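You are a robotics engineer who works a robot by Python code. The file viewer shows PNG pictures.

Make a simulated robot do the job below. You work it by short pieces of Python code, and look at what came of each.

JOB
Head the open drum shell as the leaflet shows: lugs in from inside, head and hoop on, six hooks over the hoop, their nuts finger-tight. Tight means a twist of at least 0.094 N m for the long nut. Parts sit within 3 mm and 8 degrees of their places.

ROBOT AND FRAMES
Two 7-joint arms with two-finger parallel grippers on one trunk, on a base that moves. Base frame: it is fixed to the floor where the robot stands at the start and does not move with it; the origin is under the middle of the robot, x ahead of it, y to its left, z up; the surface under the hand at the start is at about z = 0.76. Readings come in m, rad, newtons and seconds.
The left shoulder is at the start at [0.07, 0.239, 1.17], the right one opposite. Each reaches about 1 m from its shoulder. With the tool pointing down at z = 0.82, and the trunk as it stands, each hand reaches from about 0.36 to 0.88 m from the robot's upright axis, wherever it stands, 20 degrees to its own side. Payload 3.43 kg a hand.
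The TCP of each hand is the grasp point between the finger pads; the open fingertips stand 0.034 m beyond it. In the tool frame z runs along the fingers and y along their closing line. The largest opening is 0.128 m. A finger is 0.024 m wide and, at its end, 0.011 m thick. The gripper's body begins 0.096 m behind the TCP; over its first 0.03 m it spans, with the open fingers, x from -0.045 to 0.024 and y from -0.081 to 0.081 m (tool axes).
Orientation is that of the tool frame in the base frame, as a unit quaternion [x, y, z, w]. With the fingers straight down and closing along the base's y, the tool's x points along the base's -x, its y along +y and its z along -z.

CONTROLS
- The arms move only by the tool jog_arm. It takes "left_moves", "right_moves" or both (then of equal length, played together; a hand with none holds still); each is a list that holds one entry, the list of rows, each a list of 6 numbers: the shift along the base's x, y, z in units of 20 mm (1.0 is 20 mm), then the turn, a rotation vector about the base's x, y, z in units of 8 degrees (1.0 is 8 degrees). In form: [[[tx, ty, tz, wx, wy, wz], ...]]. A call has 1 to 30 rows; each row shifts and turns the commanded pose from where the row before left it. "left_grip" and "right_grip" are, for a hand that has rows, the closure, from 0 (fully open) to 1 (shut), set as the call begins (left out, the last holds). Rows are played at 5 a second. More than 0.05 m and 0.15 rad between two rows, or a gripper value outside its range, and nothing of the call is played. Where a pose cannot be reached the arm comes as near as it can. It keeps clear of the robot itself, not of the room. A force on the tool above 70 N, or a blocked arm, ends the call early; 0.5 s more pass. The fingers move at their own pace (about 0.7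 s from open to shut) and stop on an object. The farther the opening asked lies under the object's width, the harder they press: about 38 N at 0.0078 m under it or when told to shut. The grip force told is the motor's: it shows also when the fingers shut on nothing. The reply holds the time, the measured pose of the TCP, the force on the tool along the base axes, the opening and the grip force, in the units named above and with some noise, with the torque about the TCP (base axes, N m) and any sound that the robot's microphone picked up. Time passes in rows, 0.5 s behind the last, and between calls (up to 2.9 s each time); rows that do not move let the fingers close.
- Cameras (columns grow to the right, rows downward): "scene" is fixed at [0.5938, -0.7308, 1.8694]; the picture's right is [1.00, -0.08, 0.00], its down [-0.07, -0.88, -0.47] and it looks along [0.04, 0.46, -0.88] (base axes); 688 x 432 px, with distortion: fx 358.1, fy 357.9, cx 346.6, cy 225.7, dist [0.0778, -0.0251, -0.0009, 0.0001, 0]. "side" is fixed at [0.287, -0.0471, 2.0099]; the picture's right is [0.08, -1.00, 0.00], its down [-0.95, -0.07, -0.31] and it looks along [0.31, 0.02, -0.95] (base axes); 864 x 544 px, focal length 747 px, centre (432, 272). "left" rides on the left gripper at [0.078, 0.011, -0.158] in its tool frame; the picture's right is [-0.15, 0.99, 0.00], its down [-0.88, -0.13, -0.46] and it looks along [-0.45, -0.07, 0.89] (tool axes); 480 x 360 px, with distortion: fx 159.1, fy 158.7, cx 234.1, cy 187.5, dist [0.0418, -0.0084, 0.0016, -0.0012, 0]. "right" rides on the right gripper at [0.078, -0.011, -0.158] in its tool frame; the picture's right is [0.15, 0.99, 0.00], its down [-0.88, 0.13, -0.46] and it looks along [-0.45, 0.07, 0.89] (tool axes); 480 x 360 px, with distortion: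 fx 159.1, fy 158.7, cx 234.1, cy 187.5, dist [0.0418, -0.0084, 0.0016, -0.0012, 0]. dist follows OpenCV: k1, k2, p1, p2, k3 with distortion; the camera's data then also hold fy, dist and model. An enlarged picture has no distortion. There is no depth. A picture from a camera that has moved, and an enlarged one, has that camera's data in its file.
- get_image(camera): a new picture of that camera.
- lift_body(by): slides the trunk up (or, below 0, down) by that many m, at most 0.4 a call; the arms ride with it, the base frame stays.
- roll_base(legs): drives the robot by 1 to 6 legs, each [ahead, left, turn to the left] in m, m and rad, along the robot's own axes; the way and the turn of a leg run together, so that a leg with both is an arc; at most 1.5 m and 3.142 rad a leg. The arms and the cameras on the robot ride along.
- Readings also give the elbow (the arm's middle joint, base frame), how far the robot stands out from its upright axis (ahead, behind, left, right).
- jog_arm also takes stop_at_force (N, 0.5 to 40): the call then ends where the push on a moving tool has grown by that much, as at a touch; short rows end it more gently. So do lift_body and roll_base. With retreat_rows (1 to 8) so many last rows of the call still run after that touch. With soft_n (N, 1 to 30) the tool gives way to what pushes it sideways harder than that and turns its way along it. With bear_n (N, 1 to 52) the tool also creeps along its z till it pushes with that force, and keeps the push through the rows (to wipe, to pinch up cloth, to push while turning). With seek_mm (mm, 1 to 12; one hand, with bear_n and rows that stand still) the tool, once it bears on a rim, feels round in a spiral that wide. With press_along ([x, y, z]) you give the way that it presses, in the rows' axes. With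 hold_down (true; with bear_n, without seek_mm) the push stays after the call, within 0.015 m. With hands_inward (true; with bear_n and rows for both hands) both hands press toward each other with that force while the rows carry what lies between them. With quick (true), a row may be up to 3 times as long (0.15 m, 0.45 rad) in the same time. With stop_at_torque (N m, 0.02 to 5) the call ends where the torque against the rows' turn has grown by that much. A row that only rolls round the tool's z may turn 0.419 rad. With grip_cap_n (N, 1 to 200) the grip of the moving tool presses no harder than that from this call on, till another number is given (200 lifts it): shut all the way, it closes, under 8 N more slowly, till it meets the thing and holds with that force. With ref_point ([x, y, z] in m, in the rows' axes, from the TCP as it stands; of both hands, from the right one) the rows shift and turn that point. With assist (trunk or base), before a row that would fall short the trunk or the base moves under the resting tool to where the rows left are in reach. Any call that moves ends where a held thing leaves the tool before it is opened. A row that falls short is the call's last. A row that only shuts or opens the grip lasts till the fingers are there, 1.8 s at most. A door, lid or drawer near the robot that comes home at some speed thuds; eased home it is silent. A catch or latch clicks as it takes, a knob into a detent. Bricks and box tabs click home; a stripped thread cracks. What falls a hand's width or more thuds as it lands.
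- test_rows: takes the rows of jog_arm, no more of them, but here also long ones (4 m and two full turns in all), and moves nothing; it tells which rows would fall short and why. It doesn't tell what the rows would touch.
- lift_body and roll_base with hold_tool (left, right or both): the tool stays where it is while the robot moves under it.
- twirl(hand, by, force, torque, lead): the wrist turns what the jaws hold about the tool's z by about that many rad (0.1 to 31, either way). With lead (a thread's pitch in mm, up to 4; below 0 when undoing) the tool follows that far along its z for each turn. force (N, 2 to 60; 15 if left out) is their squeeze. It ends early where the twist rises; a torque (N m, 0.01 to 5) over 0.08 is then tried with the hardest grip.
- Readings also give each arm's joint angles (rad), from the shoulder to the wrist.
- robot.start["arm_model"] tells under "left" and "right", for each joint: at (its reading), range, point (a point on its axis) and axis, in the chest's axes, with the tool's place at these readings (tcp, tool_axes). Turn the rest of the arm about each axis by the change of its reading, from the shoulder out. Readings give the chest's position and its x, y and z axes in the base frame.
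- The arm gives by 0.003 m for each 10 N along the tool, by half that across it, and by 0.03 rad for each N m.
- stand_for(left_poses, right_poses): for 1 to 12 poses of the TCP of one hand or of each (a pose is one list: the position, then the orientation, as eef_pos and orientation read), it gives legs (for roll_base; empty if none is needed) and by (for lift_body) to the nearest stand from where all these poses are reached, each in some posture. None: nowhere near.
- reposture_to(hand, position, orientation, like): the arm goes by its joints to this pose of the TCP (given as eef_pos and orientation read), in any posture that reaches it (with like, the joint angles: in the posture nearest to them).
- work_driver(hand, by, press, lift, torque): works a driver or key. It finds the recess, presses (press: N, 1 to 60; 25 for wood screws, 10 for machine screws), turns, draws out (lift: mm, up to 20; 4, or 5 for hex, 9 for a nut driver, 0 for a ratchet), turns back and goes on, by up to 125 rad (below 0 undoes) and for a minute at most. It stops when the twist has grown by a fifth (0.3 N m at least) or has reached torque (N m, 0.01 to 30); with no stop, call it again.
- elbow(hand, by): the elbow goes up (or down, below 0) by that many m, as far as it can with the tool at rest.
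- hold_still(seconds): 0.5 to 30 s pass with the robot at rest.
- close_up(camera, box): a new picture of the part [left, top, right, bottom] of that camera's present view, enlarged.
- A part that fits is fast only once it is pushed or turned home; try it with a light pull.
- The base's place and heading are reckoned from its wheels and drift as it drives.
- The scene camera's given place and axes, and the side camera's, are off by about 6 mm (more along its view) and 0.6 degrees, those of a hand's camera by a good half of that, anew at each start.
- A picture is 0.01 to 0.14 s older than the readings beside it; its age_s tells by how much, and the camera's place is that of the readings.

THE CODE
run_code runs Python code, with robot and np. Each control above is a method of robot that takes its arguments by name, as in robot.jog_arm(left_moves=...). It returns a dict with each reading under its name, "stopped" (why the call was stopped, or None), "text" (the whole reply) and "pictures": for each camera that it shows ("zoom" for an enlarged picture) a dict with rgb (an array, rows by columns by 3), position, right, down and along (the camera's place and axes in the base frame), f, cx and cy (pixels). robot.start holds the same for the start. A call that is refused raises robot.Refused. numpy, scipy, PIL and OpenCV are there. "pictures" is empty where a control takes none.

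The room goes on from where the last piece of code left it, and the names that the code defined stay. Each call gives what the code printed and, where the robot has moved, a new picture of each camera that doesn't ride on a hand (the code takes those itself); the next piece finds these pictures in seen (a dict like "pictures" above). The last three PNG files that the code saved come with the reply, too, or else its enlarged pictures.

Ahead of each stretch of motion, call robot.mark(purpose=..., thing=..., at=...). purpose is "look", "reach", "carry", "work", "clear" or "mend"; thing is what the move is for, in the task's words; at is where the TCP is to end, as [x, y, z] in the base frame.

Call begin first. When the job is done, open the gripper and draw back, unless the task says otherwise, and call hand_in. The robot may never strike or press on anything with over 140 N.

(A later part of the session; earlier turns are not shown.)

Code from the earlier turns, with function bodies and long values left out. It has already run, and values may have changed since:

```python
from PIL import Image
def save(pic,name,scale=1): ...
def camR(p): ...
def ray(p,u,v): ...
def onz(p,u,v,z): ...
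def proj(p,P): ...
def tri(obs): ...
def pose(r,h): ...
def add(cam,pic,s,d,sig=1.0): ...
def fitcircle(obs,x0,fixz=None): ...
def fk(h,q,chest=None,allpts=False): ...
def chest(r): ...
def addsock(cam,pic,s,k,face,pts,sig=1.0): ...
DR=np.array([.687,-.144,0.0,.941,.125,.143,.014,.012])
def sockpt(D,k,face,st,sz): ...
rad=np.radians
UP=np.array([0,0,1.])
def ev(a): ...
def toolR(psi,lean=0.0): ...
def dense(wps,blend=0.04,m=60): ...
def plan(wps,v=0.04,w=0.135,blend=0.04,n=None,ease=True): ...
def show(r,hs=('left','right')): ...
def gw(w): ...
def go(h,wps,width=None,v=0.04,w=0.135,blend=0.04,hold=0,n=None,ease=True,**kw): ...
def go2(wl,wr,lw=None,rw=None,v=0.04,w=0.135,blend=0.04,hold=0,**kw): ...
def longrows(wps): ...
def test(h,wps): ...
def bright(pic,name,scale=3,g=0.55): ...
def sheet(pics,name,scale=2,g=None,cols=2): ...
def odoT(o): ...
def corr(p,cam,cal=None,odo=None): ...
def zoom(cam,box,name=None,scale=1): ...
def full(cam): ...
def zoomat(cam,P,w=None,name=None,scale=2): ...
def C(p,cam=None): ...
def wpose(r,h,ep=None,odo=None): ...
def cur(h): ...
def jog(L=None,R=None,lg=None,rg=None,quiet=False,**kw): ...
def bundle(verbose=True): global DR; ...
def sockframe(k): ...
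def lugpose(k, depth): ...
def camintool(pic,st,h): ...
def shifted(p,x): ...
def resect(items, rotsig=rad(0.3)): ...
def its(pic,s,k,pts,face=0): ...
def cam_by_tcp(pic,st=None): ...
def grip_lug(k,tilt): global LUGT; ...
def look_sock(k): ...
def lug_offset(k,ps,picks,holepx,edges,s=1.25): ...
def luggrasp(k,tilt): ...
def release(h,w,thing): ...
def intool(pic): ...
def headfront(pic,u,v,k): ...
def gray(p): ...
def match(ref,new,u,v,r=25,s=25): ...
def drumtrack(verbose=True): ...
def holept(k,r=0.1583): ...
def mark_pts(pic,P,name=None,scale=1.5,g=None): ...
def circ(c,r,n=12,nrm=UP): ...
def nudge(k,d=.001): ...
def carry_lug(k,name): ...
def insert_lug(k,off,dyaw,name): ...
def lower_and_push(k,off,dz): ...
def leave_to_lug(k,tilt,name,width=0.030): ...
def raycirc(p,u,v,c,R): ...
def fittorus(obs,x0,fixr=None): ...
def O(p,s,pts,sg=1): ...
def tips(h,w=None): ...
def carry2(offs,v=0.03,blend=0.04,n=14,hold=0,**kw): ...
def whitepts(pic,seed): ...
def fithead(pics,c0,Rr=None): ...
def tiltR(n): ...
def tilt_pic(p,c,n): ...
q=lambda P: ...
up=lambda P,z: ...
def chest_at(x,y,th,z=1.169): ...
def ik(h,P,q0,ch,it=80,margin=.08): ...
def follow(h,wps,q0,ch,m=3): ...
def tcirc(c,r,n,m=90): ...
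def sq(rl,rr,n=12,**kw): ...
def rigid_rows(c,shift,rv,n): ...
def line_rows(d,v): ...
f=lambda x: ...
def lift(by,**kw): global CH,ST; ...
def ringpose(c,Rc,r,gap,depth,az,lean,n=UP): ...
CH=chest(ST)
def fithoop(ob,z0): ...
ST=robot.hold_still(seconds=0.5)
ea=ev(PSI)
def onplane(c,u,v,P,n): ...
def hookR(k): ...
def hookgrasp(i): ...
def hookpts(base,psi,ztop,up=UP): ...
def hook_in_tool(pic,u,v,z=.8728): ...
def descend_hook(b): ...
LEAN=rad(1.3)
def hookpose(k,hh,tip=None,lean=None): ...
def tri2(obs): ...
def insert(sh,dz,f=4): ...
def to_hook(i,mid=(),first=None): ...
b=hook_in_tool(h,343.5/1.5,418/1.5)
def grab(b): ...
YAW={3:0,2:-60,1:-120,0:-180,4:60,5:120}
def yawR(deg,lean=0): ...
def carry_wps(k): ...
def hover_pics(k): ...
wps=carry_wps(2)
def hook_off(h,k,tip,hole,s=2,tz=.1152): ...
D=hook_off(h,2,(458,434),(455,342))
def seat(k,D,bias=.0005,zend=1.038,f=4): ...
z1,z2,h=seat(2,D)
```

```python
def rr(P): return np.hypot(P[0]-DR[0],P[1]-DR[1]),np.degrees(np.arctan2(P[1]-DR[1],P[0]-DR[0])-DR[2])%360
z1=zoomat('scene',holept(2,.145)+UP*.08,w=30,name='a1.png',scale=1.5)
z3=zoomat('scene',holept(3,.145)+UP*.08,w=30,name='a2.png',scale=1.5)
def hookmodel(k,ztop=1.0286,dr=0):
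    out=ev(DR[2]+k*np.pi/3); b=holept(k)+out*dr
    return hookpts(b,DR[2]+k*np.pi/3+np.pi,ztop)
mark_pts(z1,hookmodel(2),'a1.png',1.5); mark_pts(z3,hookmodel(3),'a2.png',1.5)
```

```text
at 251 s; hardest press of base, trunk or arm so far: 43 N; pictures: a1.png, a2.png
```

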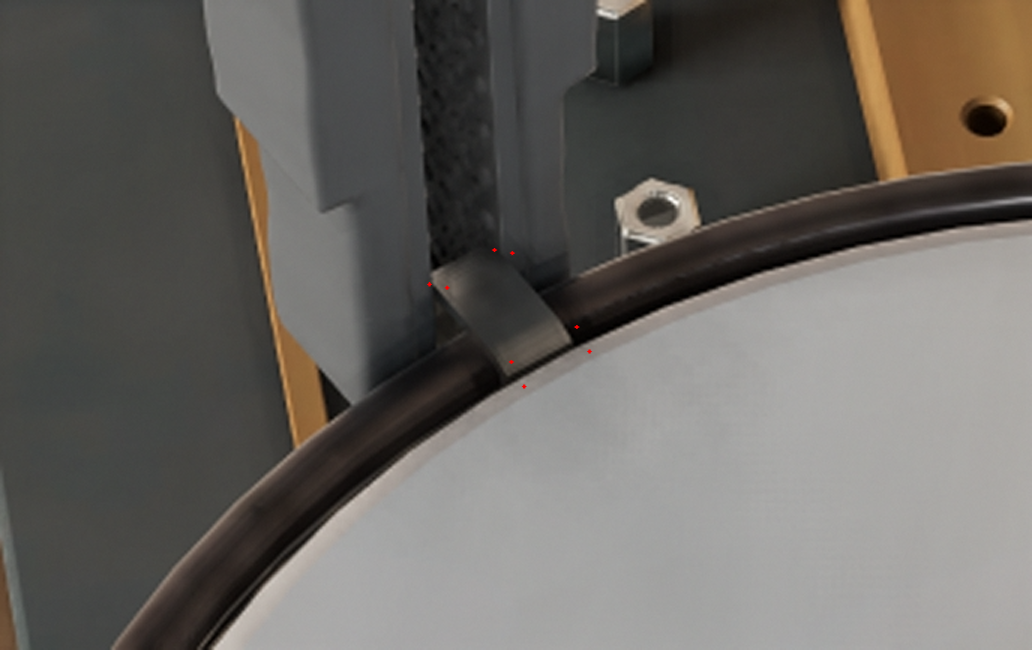

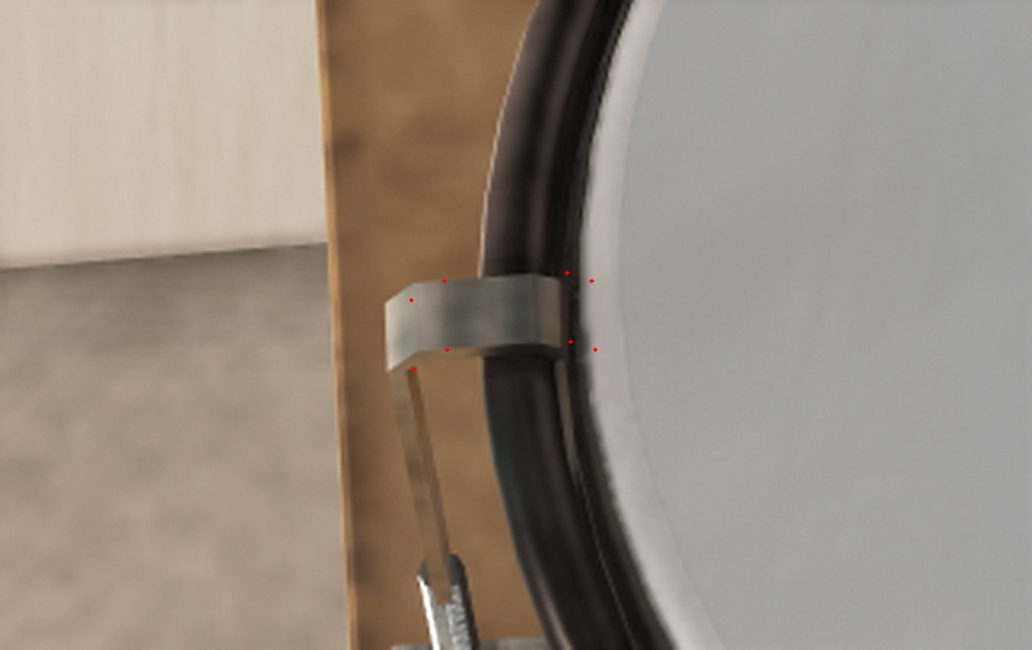

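```python
def next_hook(i,mid):
    wps=to_hook(i,mid); t=test('left',wps); print(t)
    release('left',.028,'hook')
    robot.mark(purpose='reach',thing='hook',at=wps[-1][0].tolist())
    go('left',wps,v=.04,hold=1,quiet=True)
    print(cur('left')[0]-wps[-1][0],ST['left_ft_force'],ST['stopped'])
    return zoom('left',[195,135,275,195],'a3.png',1.5)
GOFF=np.array([-.001,0,0])
h=next_hook(3,[(np.array([.635,.10,1.06]),yawR(-25),.06)])
z2=zoomat('side',holept(2)+UP*.04,w=100,name='a2.png',scale=1.2)
```

```text
every row is in reach
[-0.     -0.0012 -0.0011] [-0.5, -0.2, -0.5] None
at 255 s; hardest press of base, trunk or arm so far: 43 N; pictures: scene, side, a3.png, a2.png
```

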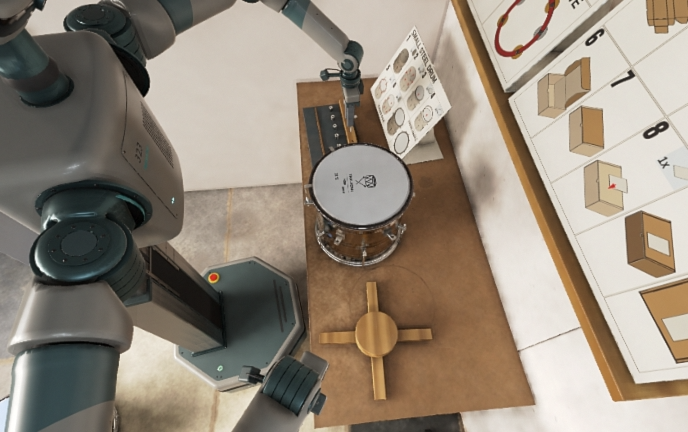

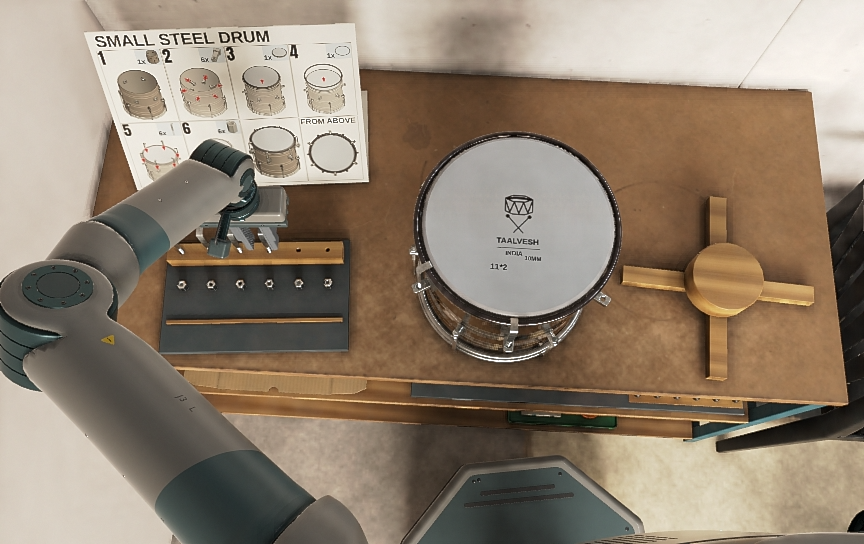

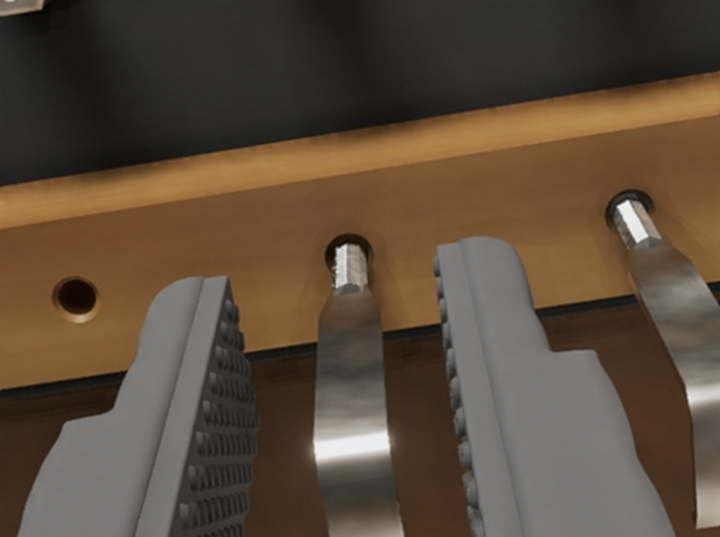

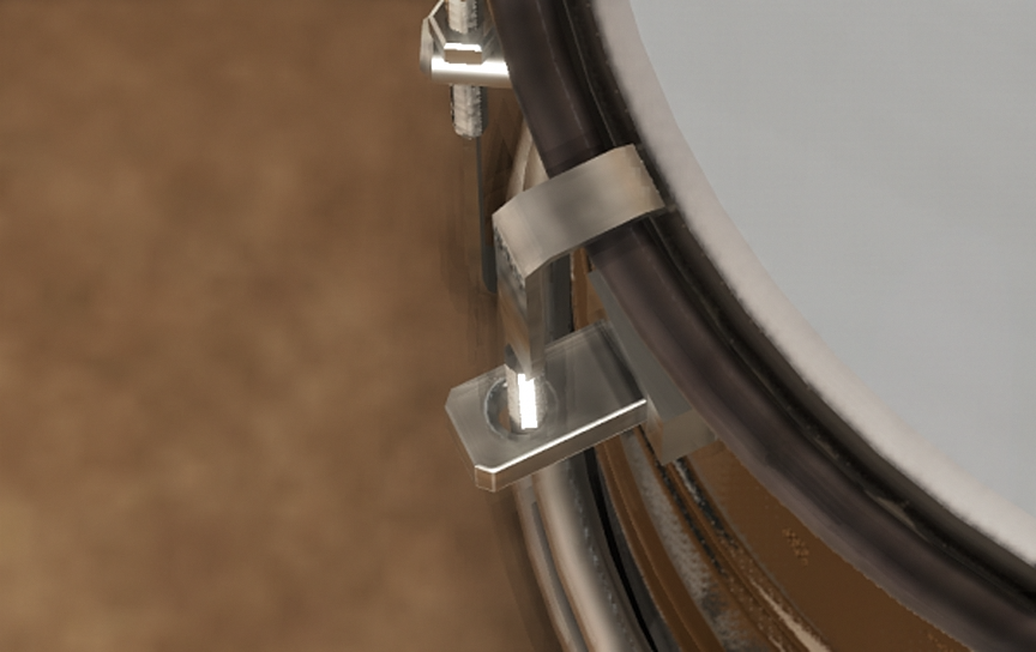

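```python
b=hook_in_tool(h,351.5/1.5,446/1.5); print(b)
TIP=np.array([-0.004,0.001,0.1152])
def fetch(b,k):
    global TZ,HERR
    g=grab(b); TZ=cur('left')[0][2]-.7727
    wps=carry_wps(k); t=test('left',wps); print(t); assert 'every row' in str(t)
    robot.mark(purpose='carry',thing='hook',at=wps[-1][0].tolist())
    go('left',wps,v=.035,hold=2,quiet=True); HERR=cur('left')[0]-wps[-1][0]; print(HERR,ST['left_ft_force'],ST['left_elbow'],ST['stopped'])
    return hover_pics(k)
z1,z2,h=fetch(b*[1,0,1]+[0,-.0005,0],1)
```

```text
[-0.0083  0.0003  0.0151]
shift [0.0013 0.0001 0.    ] [-0.0001  0.0005  0.0003] z 0.8882 0.0091 [1.0, 0.0, 0.4]
every row is in reach
[ 0.0005 -0.0002 -0.0006] [-0.9, -0.2, -0.9] [0.5252, 0.2175, 1.4173] None
at 260 s; hardest press of base, trunk or arm so far: 43 N; pictures: scene, side, a1.png, a2.png, a3.png
```

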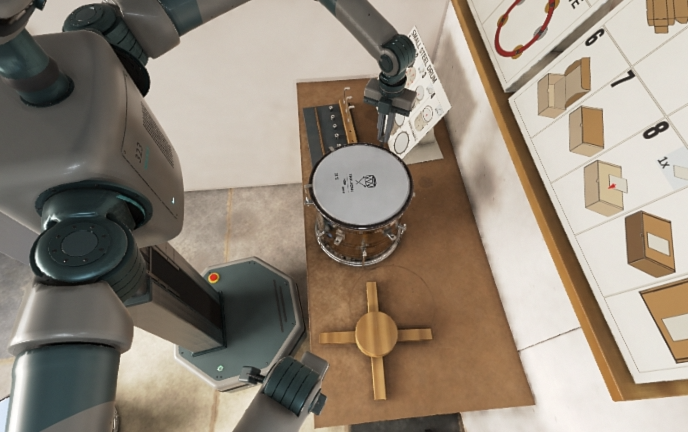

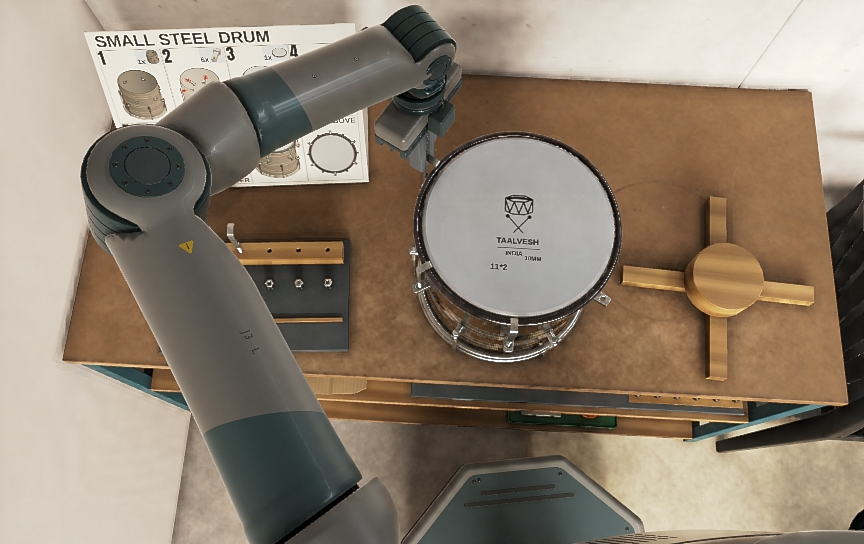

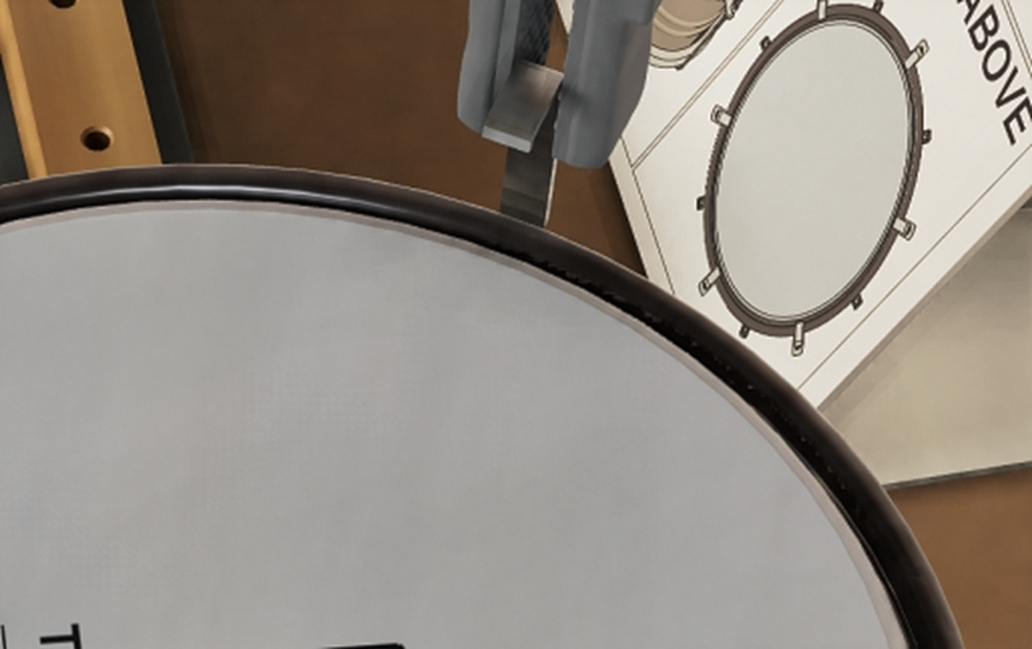

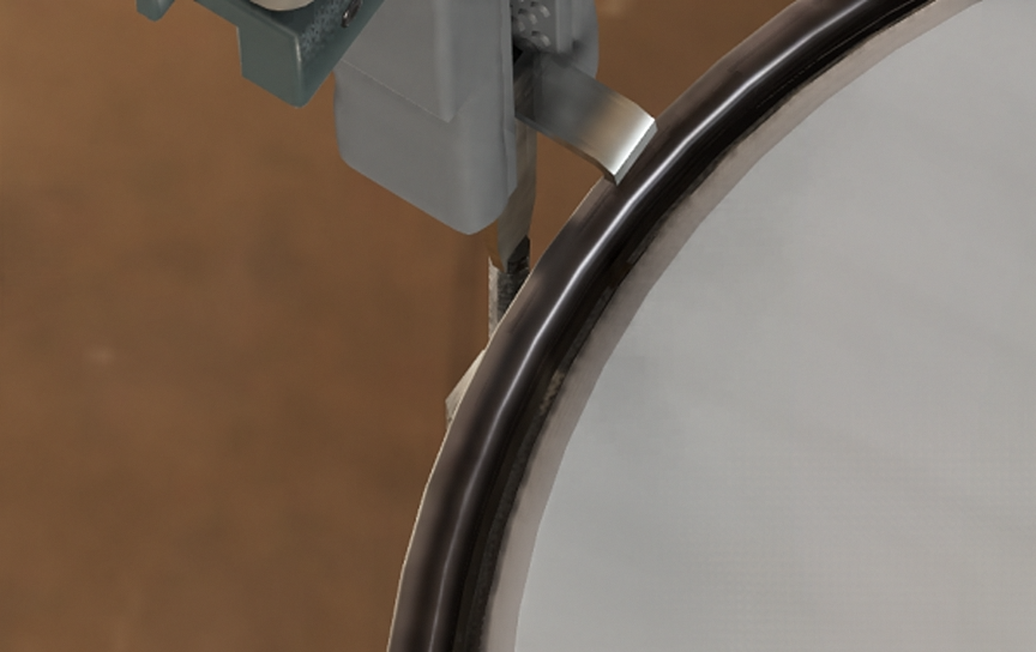

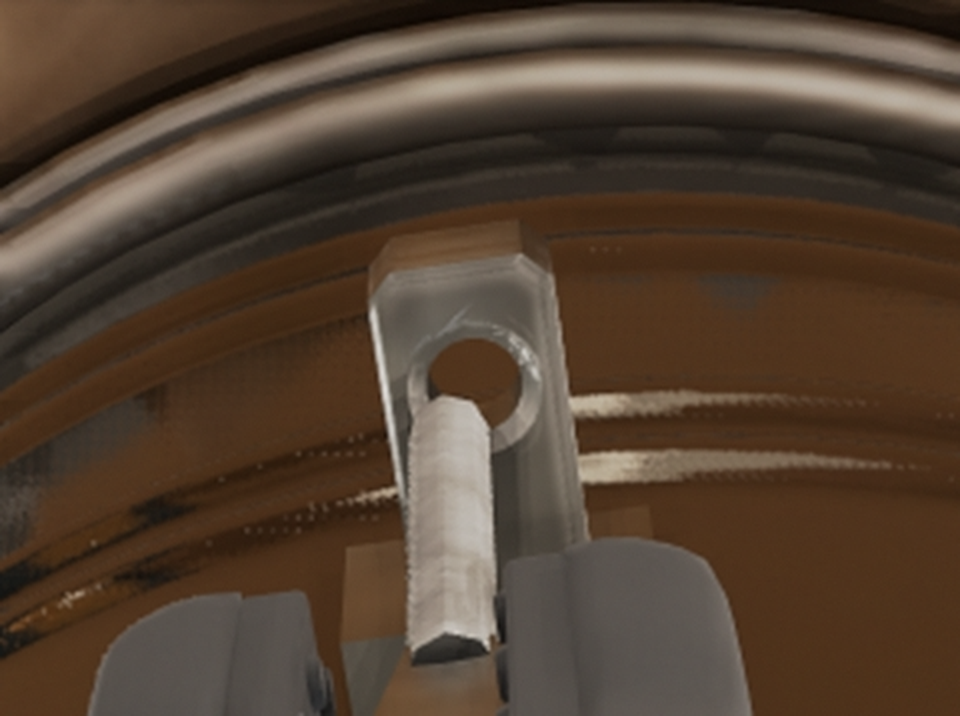

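```python
D=hook_off(h,1,(450,431),(474,389),tz=TZ)
z1,z2,h=seat(1,D+.7*HERR,bias=.0003)
```

```text
tip tool [-0.0045  0.0007  0.1155] hole world [ 0.7656 -0.0077  0.9457] [ 0.7642 -0.0061  0.9459] D [ 0.0013 -0.0014 -0.0113] out -0.0005377427599961766 tan -0.0018303724981031412 lean [-1.1795 -0.0264]
moved [ 0.0007  0.     -0.0331] z 1.0393 None [1.0, 2.4, 2.8]
at 262 s; hardest press of base, trunk or arm so far: 43 N; pictures: scene, side, a1.png, a2.png, a3.png
```

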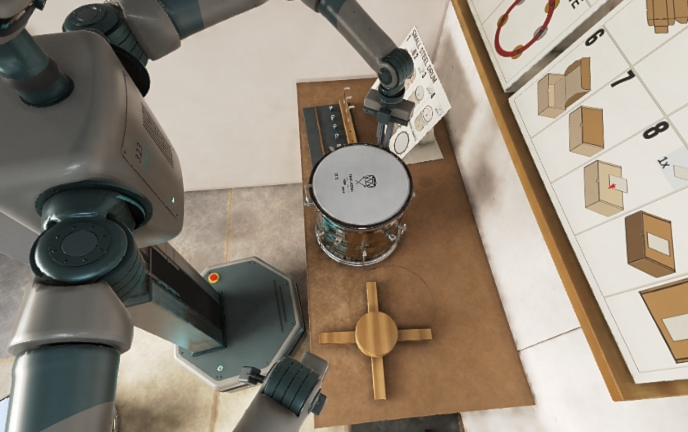

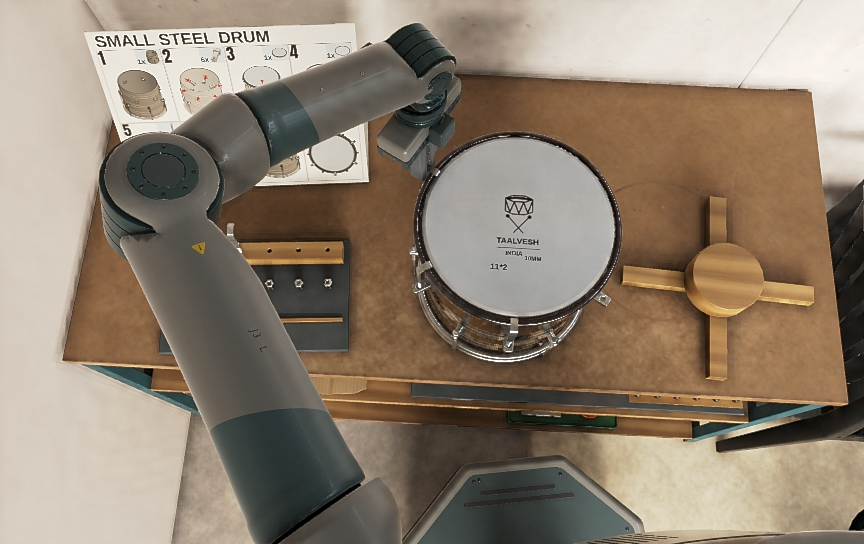

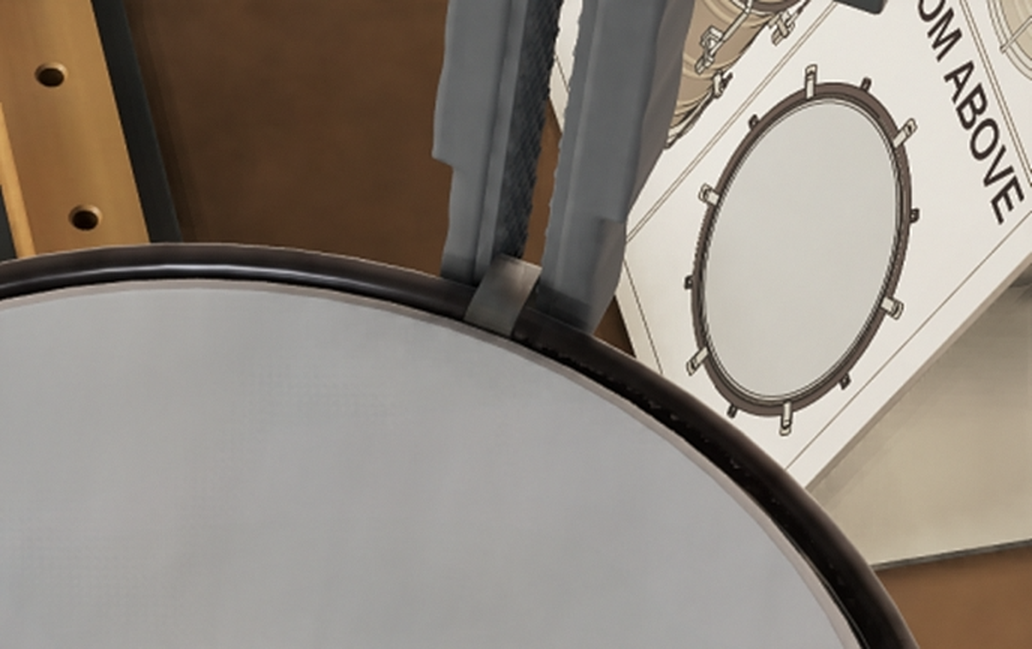

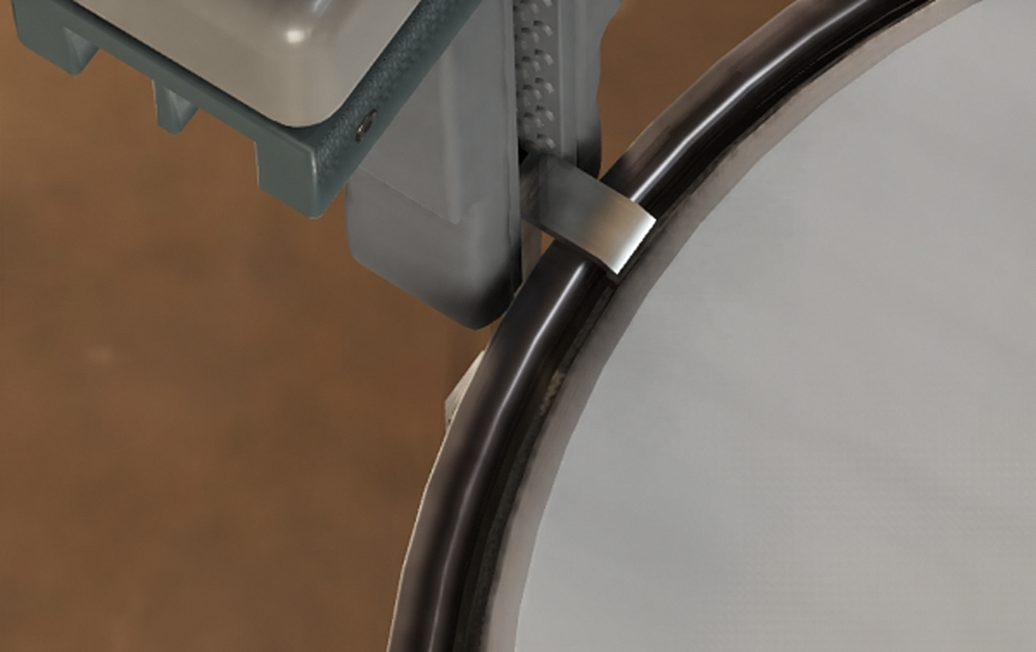

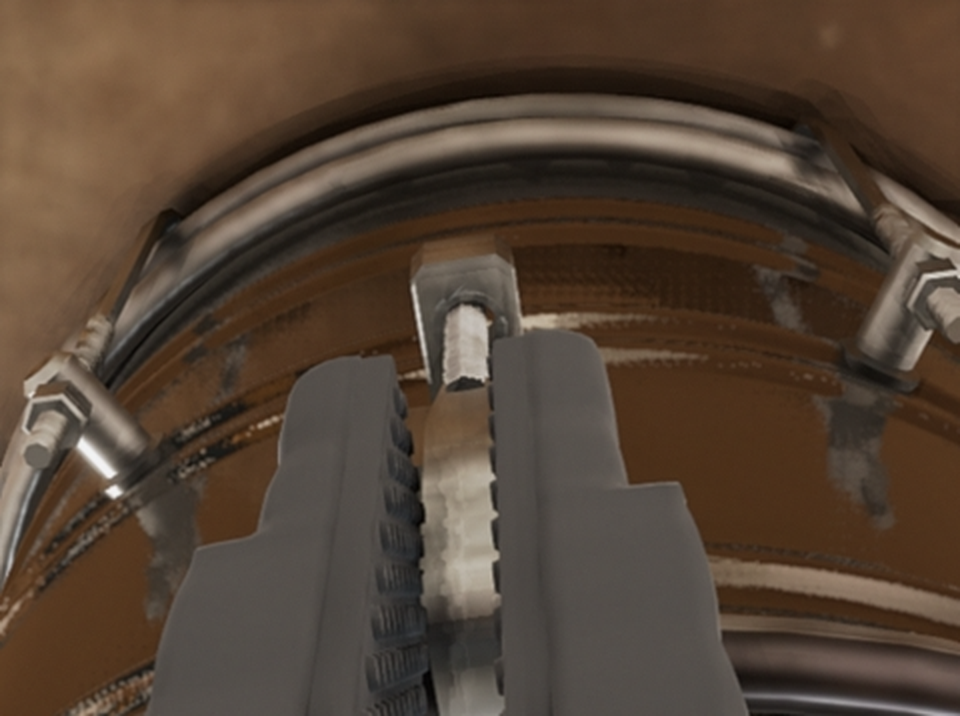

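```python
GOFF=np.array([-.0003,.0003,0])
h=next_hook(2,[(np.array([.725,.13,1.075]),yawR(-60),.06)])
```

```text
every row is in reach
[ 0.0008  0.002  -0.0026] [0.9, 0.5, -0.7] None
at 268 s; hardest press of base, trunk or arm so far: 43 N; pictures: scene, side, a3.png
```

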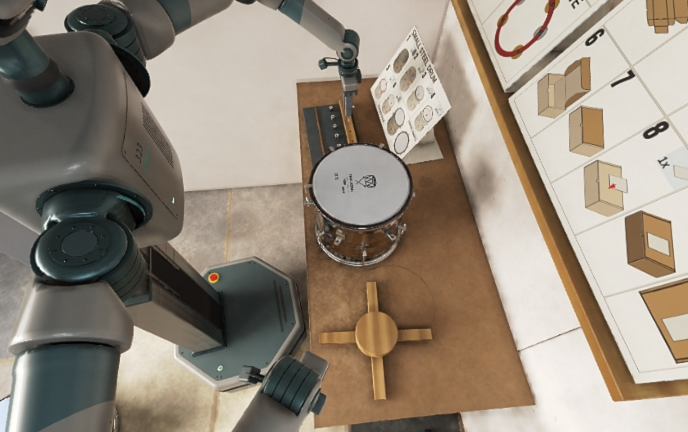

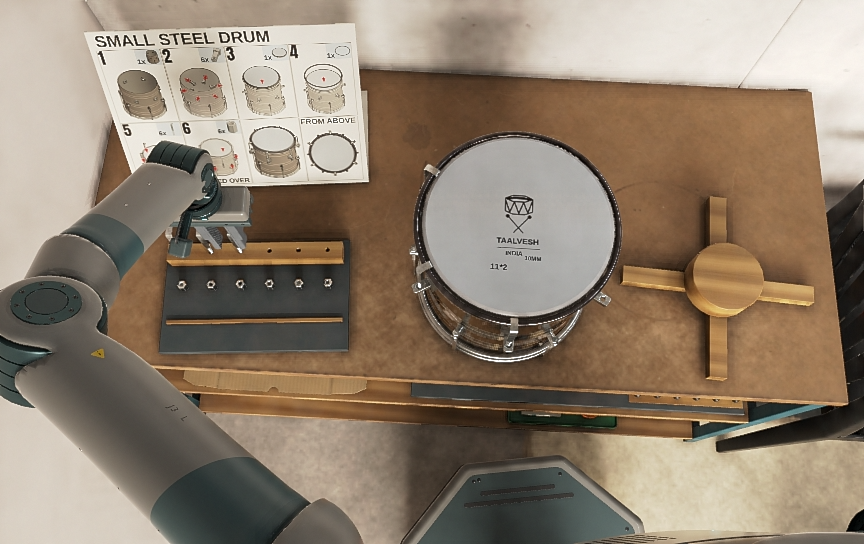

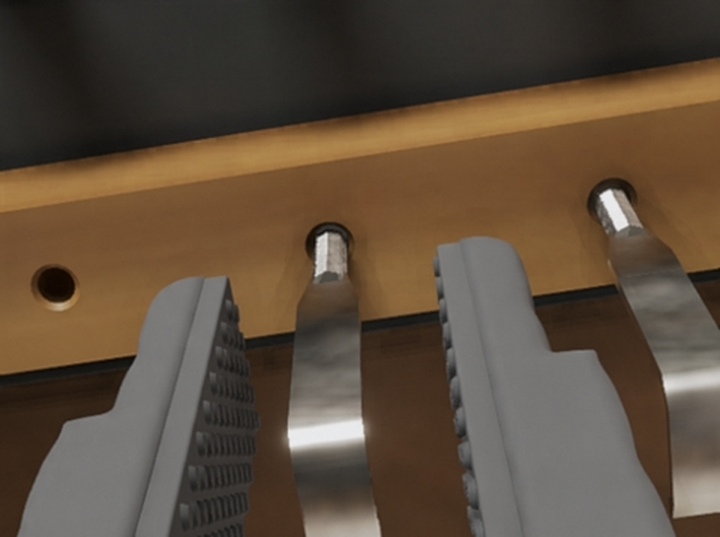

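```python
b=hook_in_tool(h,326/1.5,434/1.5); print(b)
z1,z2,h=fetch(b+[0,-.0003,0],0)
```

```text
[-0.0053 -0.0027  0.0136]
shift [-0.0014 -0.0027  0.    ] [-0.0014 -0.0018  0.0015] z 0.8879 0.0091 [0.7, -0.3, 2.1]
every row is in reach
[-0.0219  0.0846  0.0989] [0.6, -0.1, -0.6] [0.5595, 0.1507, 1.4503] stopped in row 8 (left hand): the arm was blocked; the commanded pose is now the measured one
at 275 s; hardest press of base, trunk or arm so far: 43 N; pictures: scene, side, a1.png, a2.png, a3.png
```

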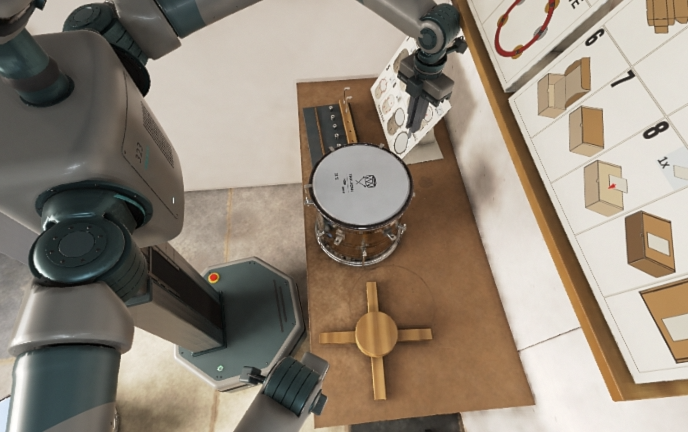

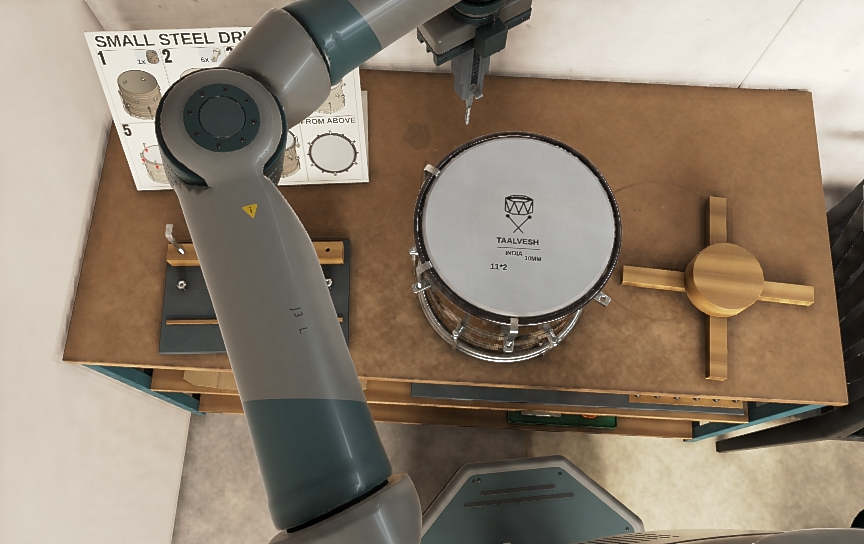

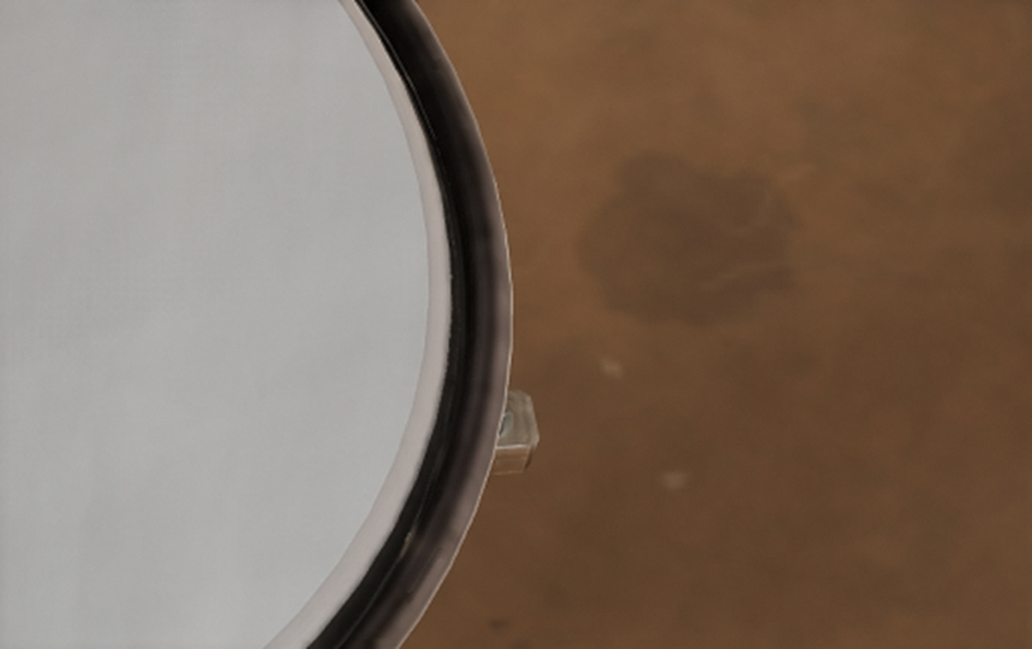

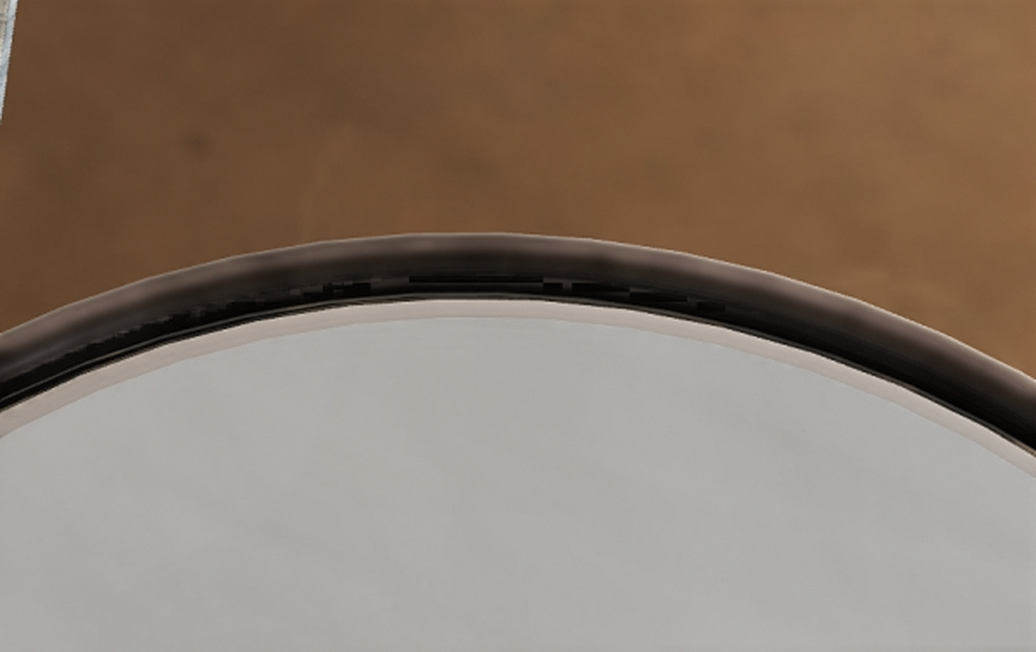

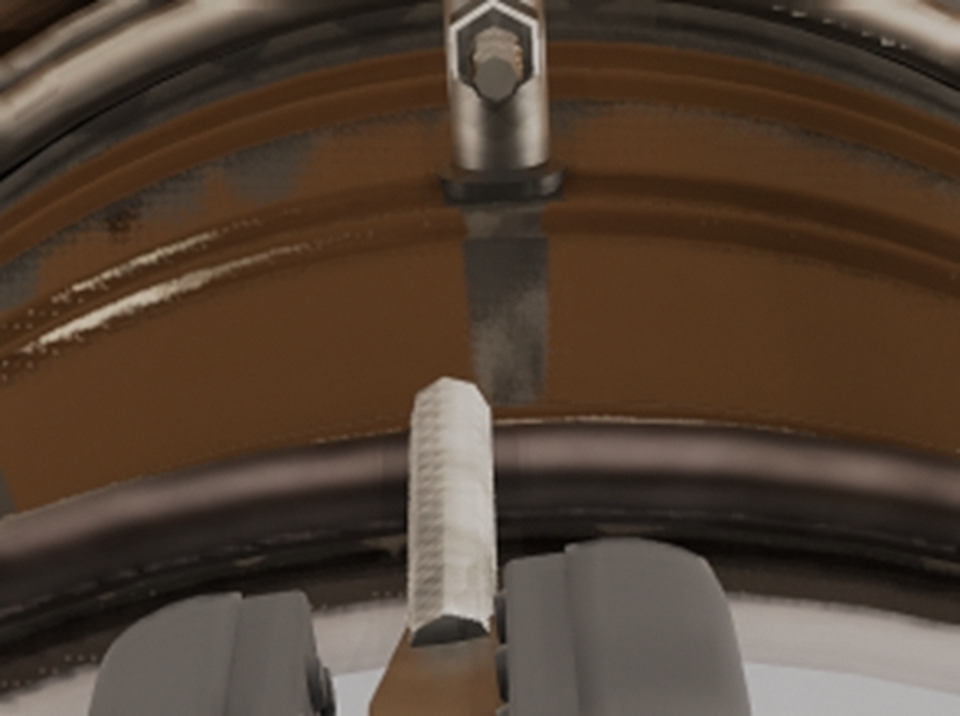

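```python
z1=zoom('scene',[390,0,550,100],'a1.png',2)
l=zoom('left',[0,0,480,360],'a2.png',2); r=zoom('right',[0,0,480,360],'a3.png',2)
p,R=cur('left'); print(p,R, p+R@np.array([.078,.011,-.158]))
```

```text
[ 0.829  -0.0571  1.1719] [[ 0.8125  0.5829 -0.012 ]
 [ 0.5829 -0.8125 -0.0018]
 [-0.0108 -0.0056 -0.9999]] [ 0.9007 -0.0202  1.329 ]
at 275 s; hardest press of base, trunk or arm so far: 43 N; pictures: a1.png, a2.png, a3.png
```

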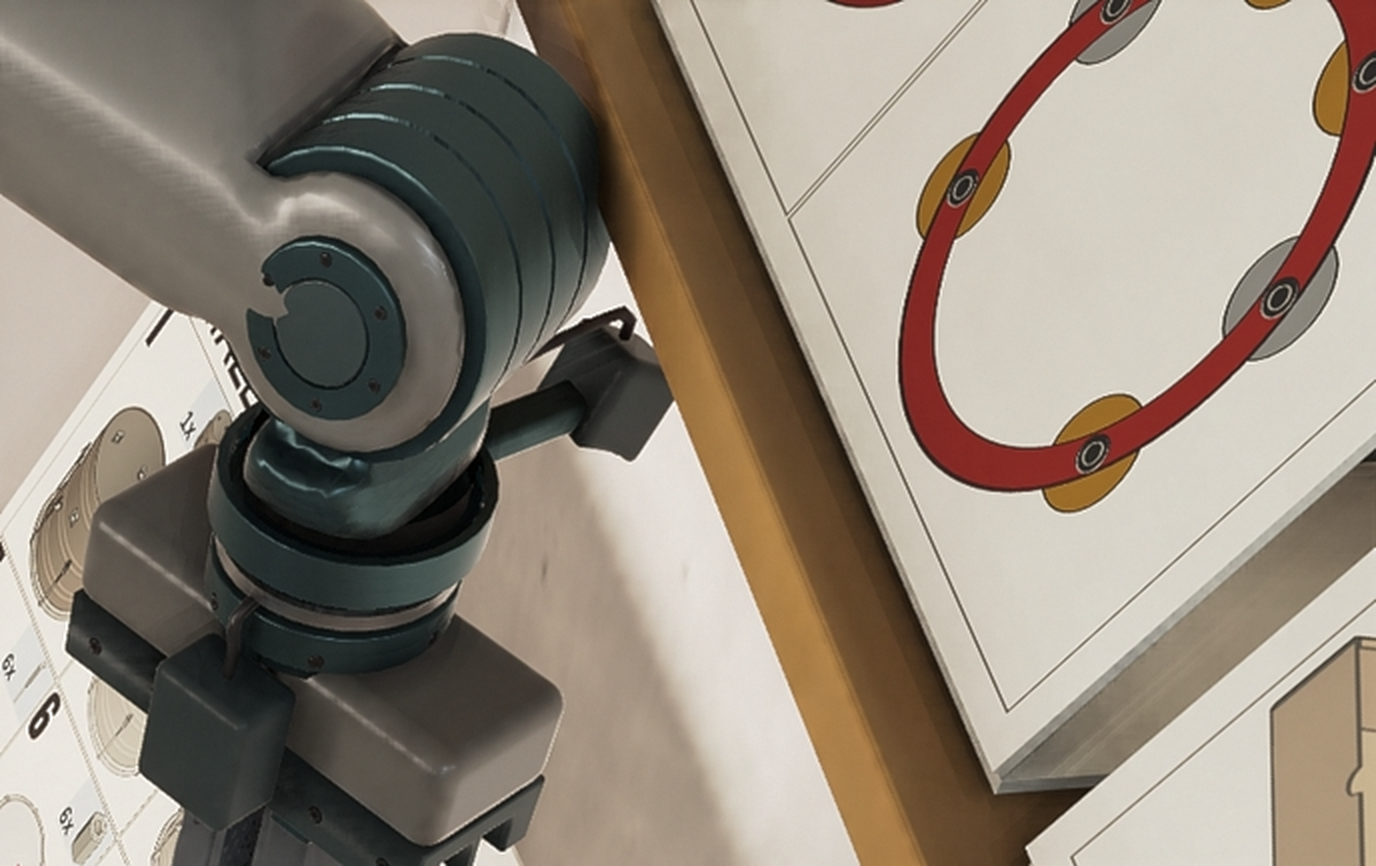

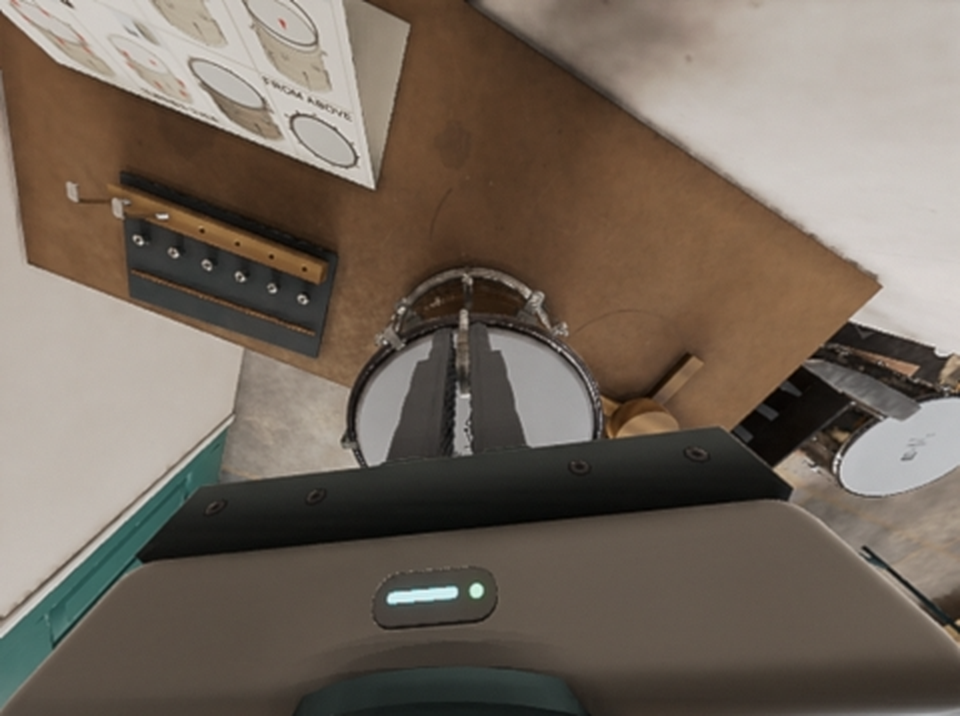

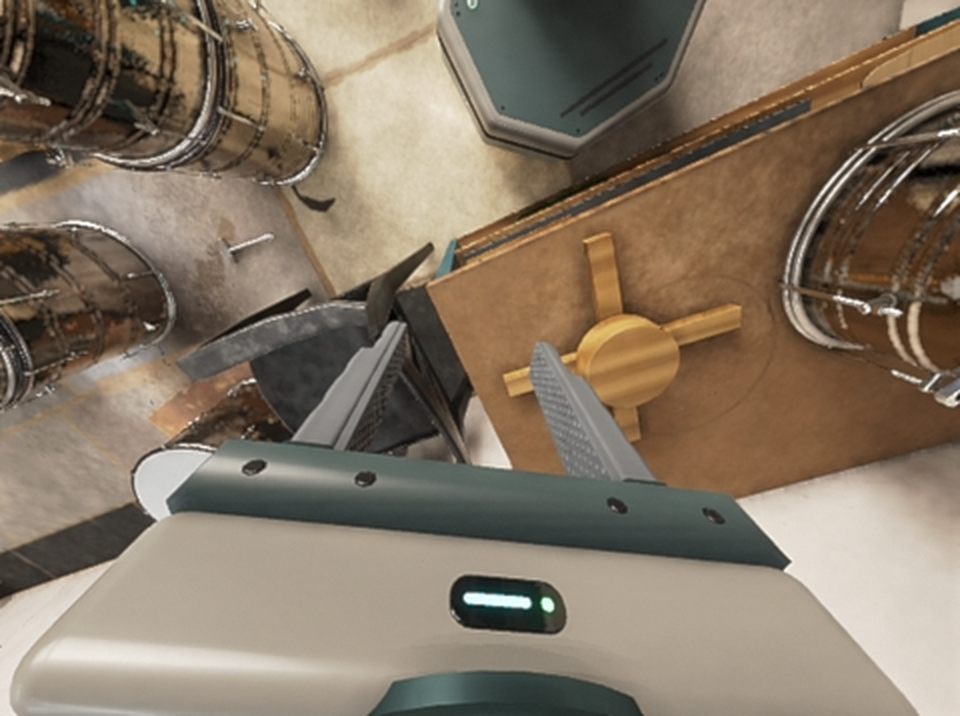

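```python
q=np.array(ST['left_joint angles']); P,Rr,pts,ax=fk('left',q,CH,True); print(pts[3:],ax[4:],P)
c=C(z1)
def edge_at(u1,v1,u2,v2,y):
    o,d1=ray(c,u1/2,v1/2); o,d2=ray(c,u2/2,v2/2); n=np.cross(d1,d2)
    dirh=np.cross(n,UP); print('dir',dirh/np.linalg.norm(dirh))
    for z in(1.36,1.38,1.40,1.42,1.44,1.46):
        x=o[0]-(n[1]*(y-o[1])+n[2]*(z-o[2]))/n[0]; print(z,round(x,4),end='; ')
    print()
edge_at(520,0,862,866,-.03); edge_at(562,0,925,866,-.03)
# wrist housing outline
a=ax[5]; e1=np.cross(a,UP); e1/=np.linalg.norm(e1); e2=np.cross(a,e1)
W=pts[5]+a*((pts[6]-pts[5])@a); print('wrist',W)
ring=[W+a*s+.04*(np.cos(t)*e1+np.sin(t)*e2) for s in(-.045,0,.045) for t in np.linspace(0,6.28,24)]
mark_pts(z1,np.array(ring),'a1.png',2)
```

```text
[[ 0.5599  0.147   1.4522]
 [ 0.6602  0.0965  1.444 ]
 [ 0.8252 -0.059   1.4125]
 [ 0.8249 -0.0591  1.3575]] [[-0.721   0.6792  0.1376]
 [-0.6851 -0.7284  0.0059]
 [ 0.0064  0.002   1.    ]] [ 0.8238 -0.0594  1.1765]
dir [-0.0194  0.9998  0.    ]
1.36 0.908; 1.38 0.8949; 1.4 0.8818; 1.42 0.8687; 1.44 0.8556; 1.46 0.8425; 
dir [-0.0273  0.9996  0.    ]
1.36 0.9205; 1.38 0.9066; 1.4 0.8928; 1.42 0.879; 1.44 0.8652; 1.46 0.8514; 
wrist [ 0.8252 -0.059   1.4125]
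at 275 s; hardest press of base, trunk or arm so far: 43 N; pictures: a1.png
```

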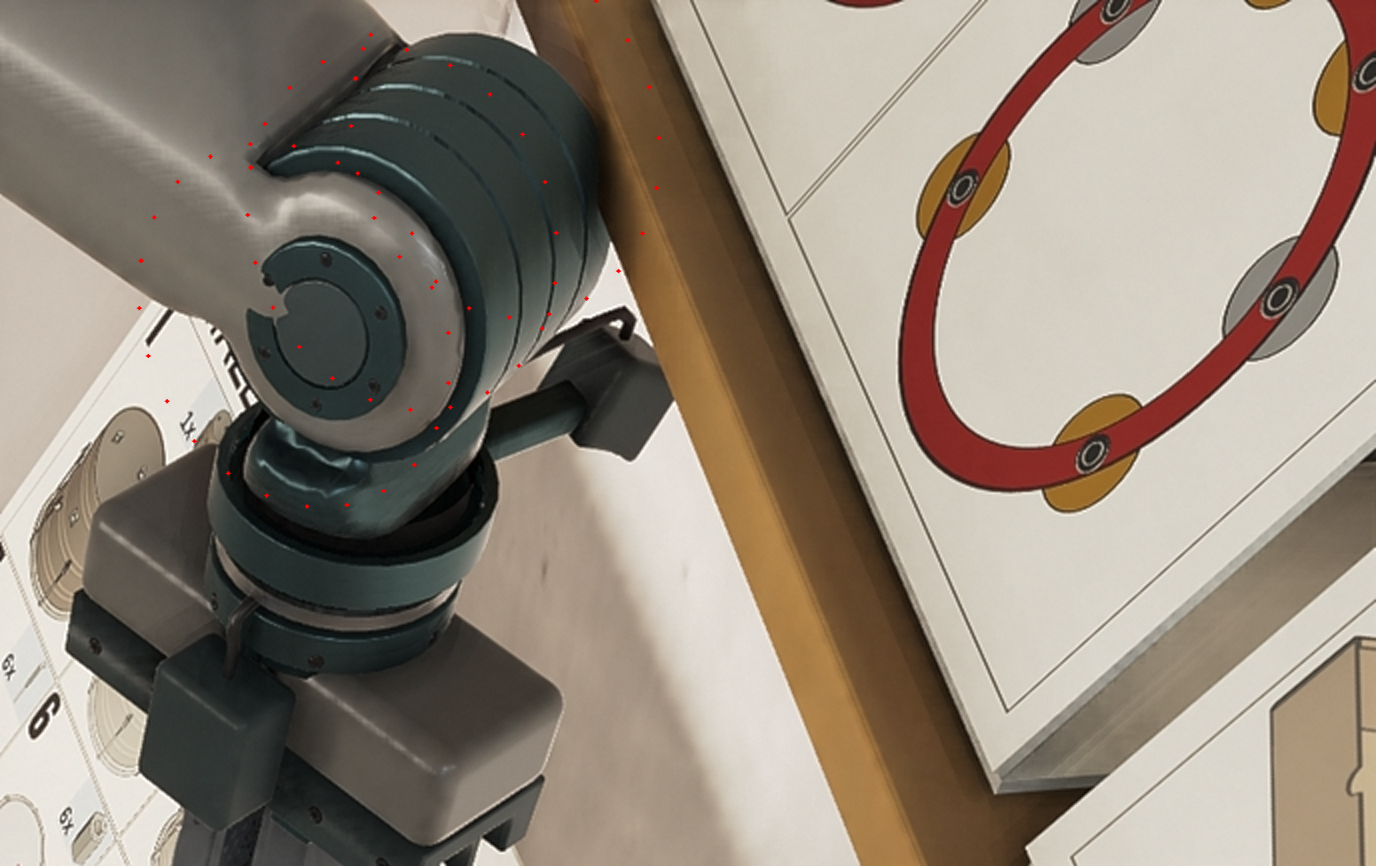

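```python
SHELF=(0.885,1.39)
TIP=np.array([-0.003,0.0007,TZ])
P=hookpose(0,.012); out=ev(DR[2])
wps=[(np.array([.821,-.047,1.158]),yawR(-144),.008),(np.array([.822,-.047,1.097]),yawR(-148,LEAN),.015),(np.array([.849,-.085,1.094]),yawR(-163,LEAN),.03),(P[0]+out*.004+UP*.019,P[1],.012),(P[0]+UP*.012,P[1],.004),P]
print(test('left',wps))
robot.mark(purpose='mend',thing='hook',at=P[0].tolist())
go('left',wps,v=.022,hold=2,quiet=True); HERR=cur('left')[0]-P[0]; print(HERR,ST['left_ft_force'],ST['stopped'],[l for l in ST['text'].split('\n') if 'leant' in l])
z1,z2,h=hover_pics(0)
```

```text
every row is in reach
[-0.0035  0.0014  0.0002] [-0.1, -0.6, -0.3] None []
at 279 s; hardest press of base, trunk or arm so far: 43 N; pictures: scene, side, a1.png, a2.png, a3.png
```

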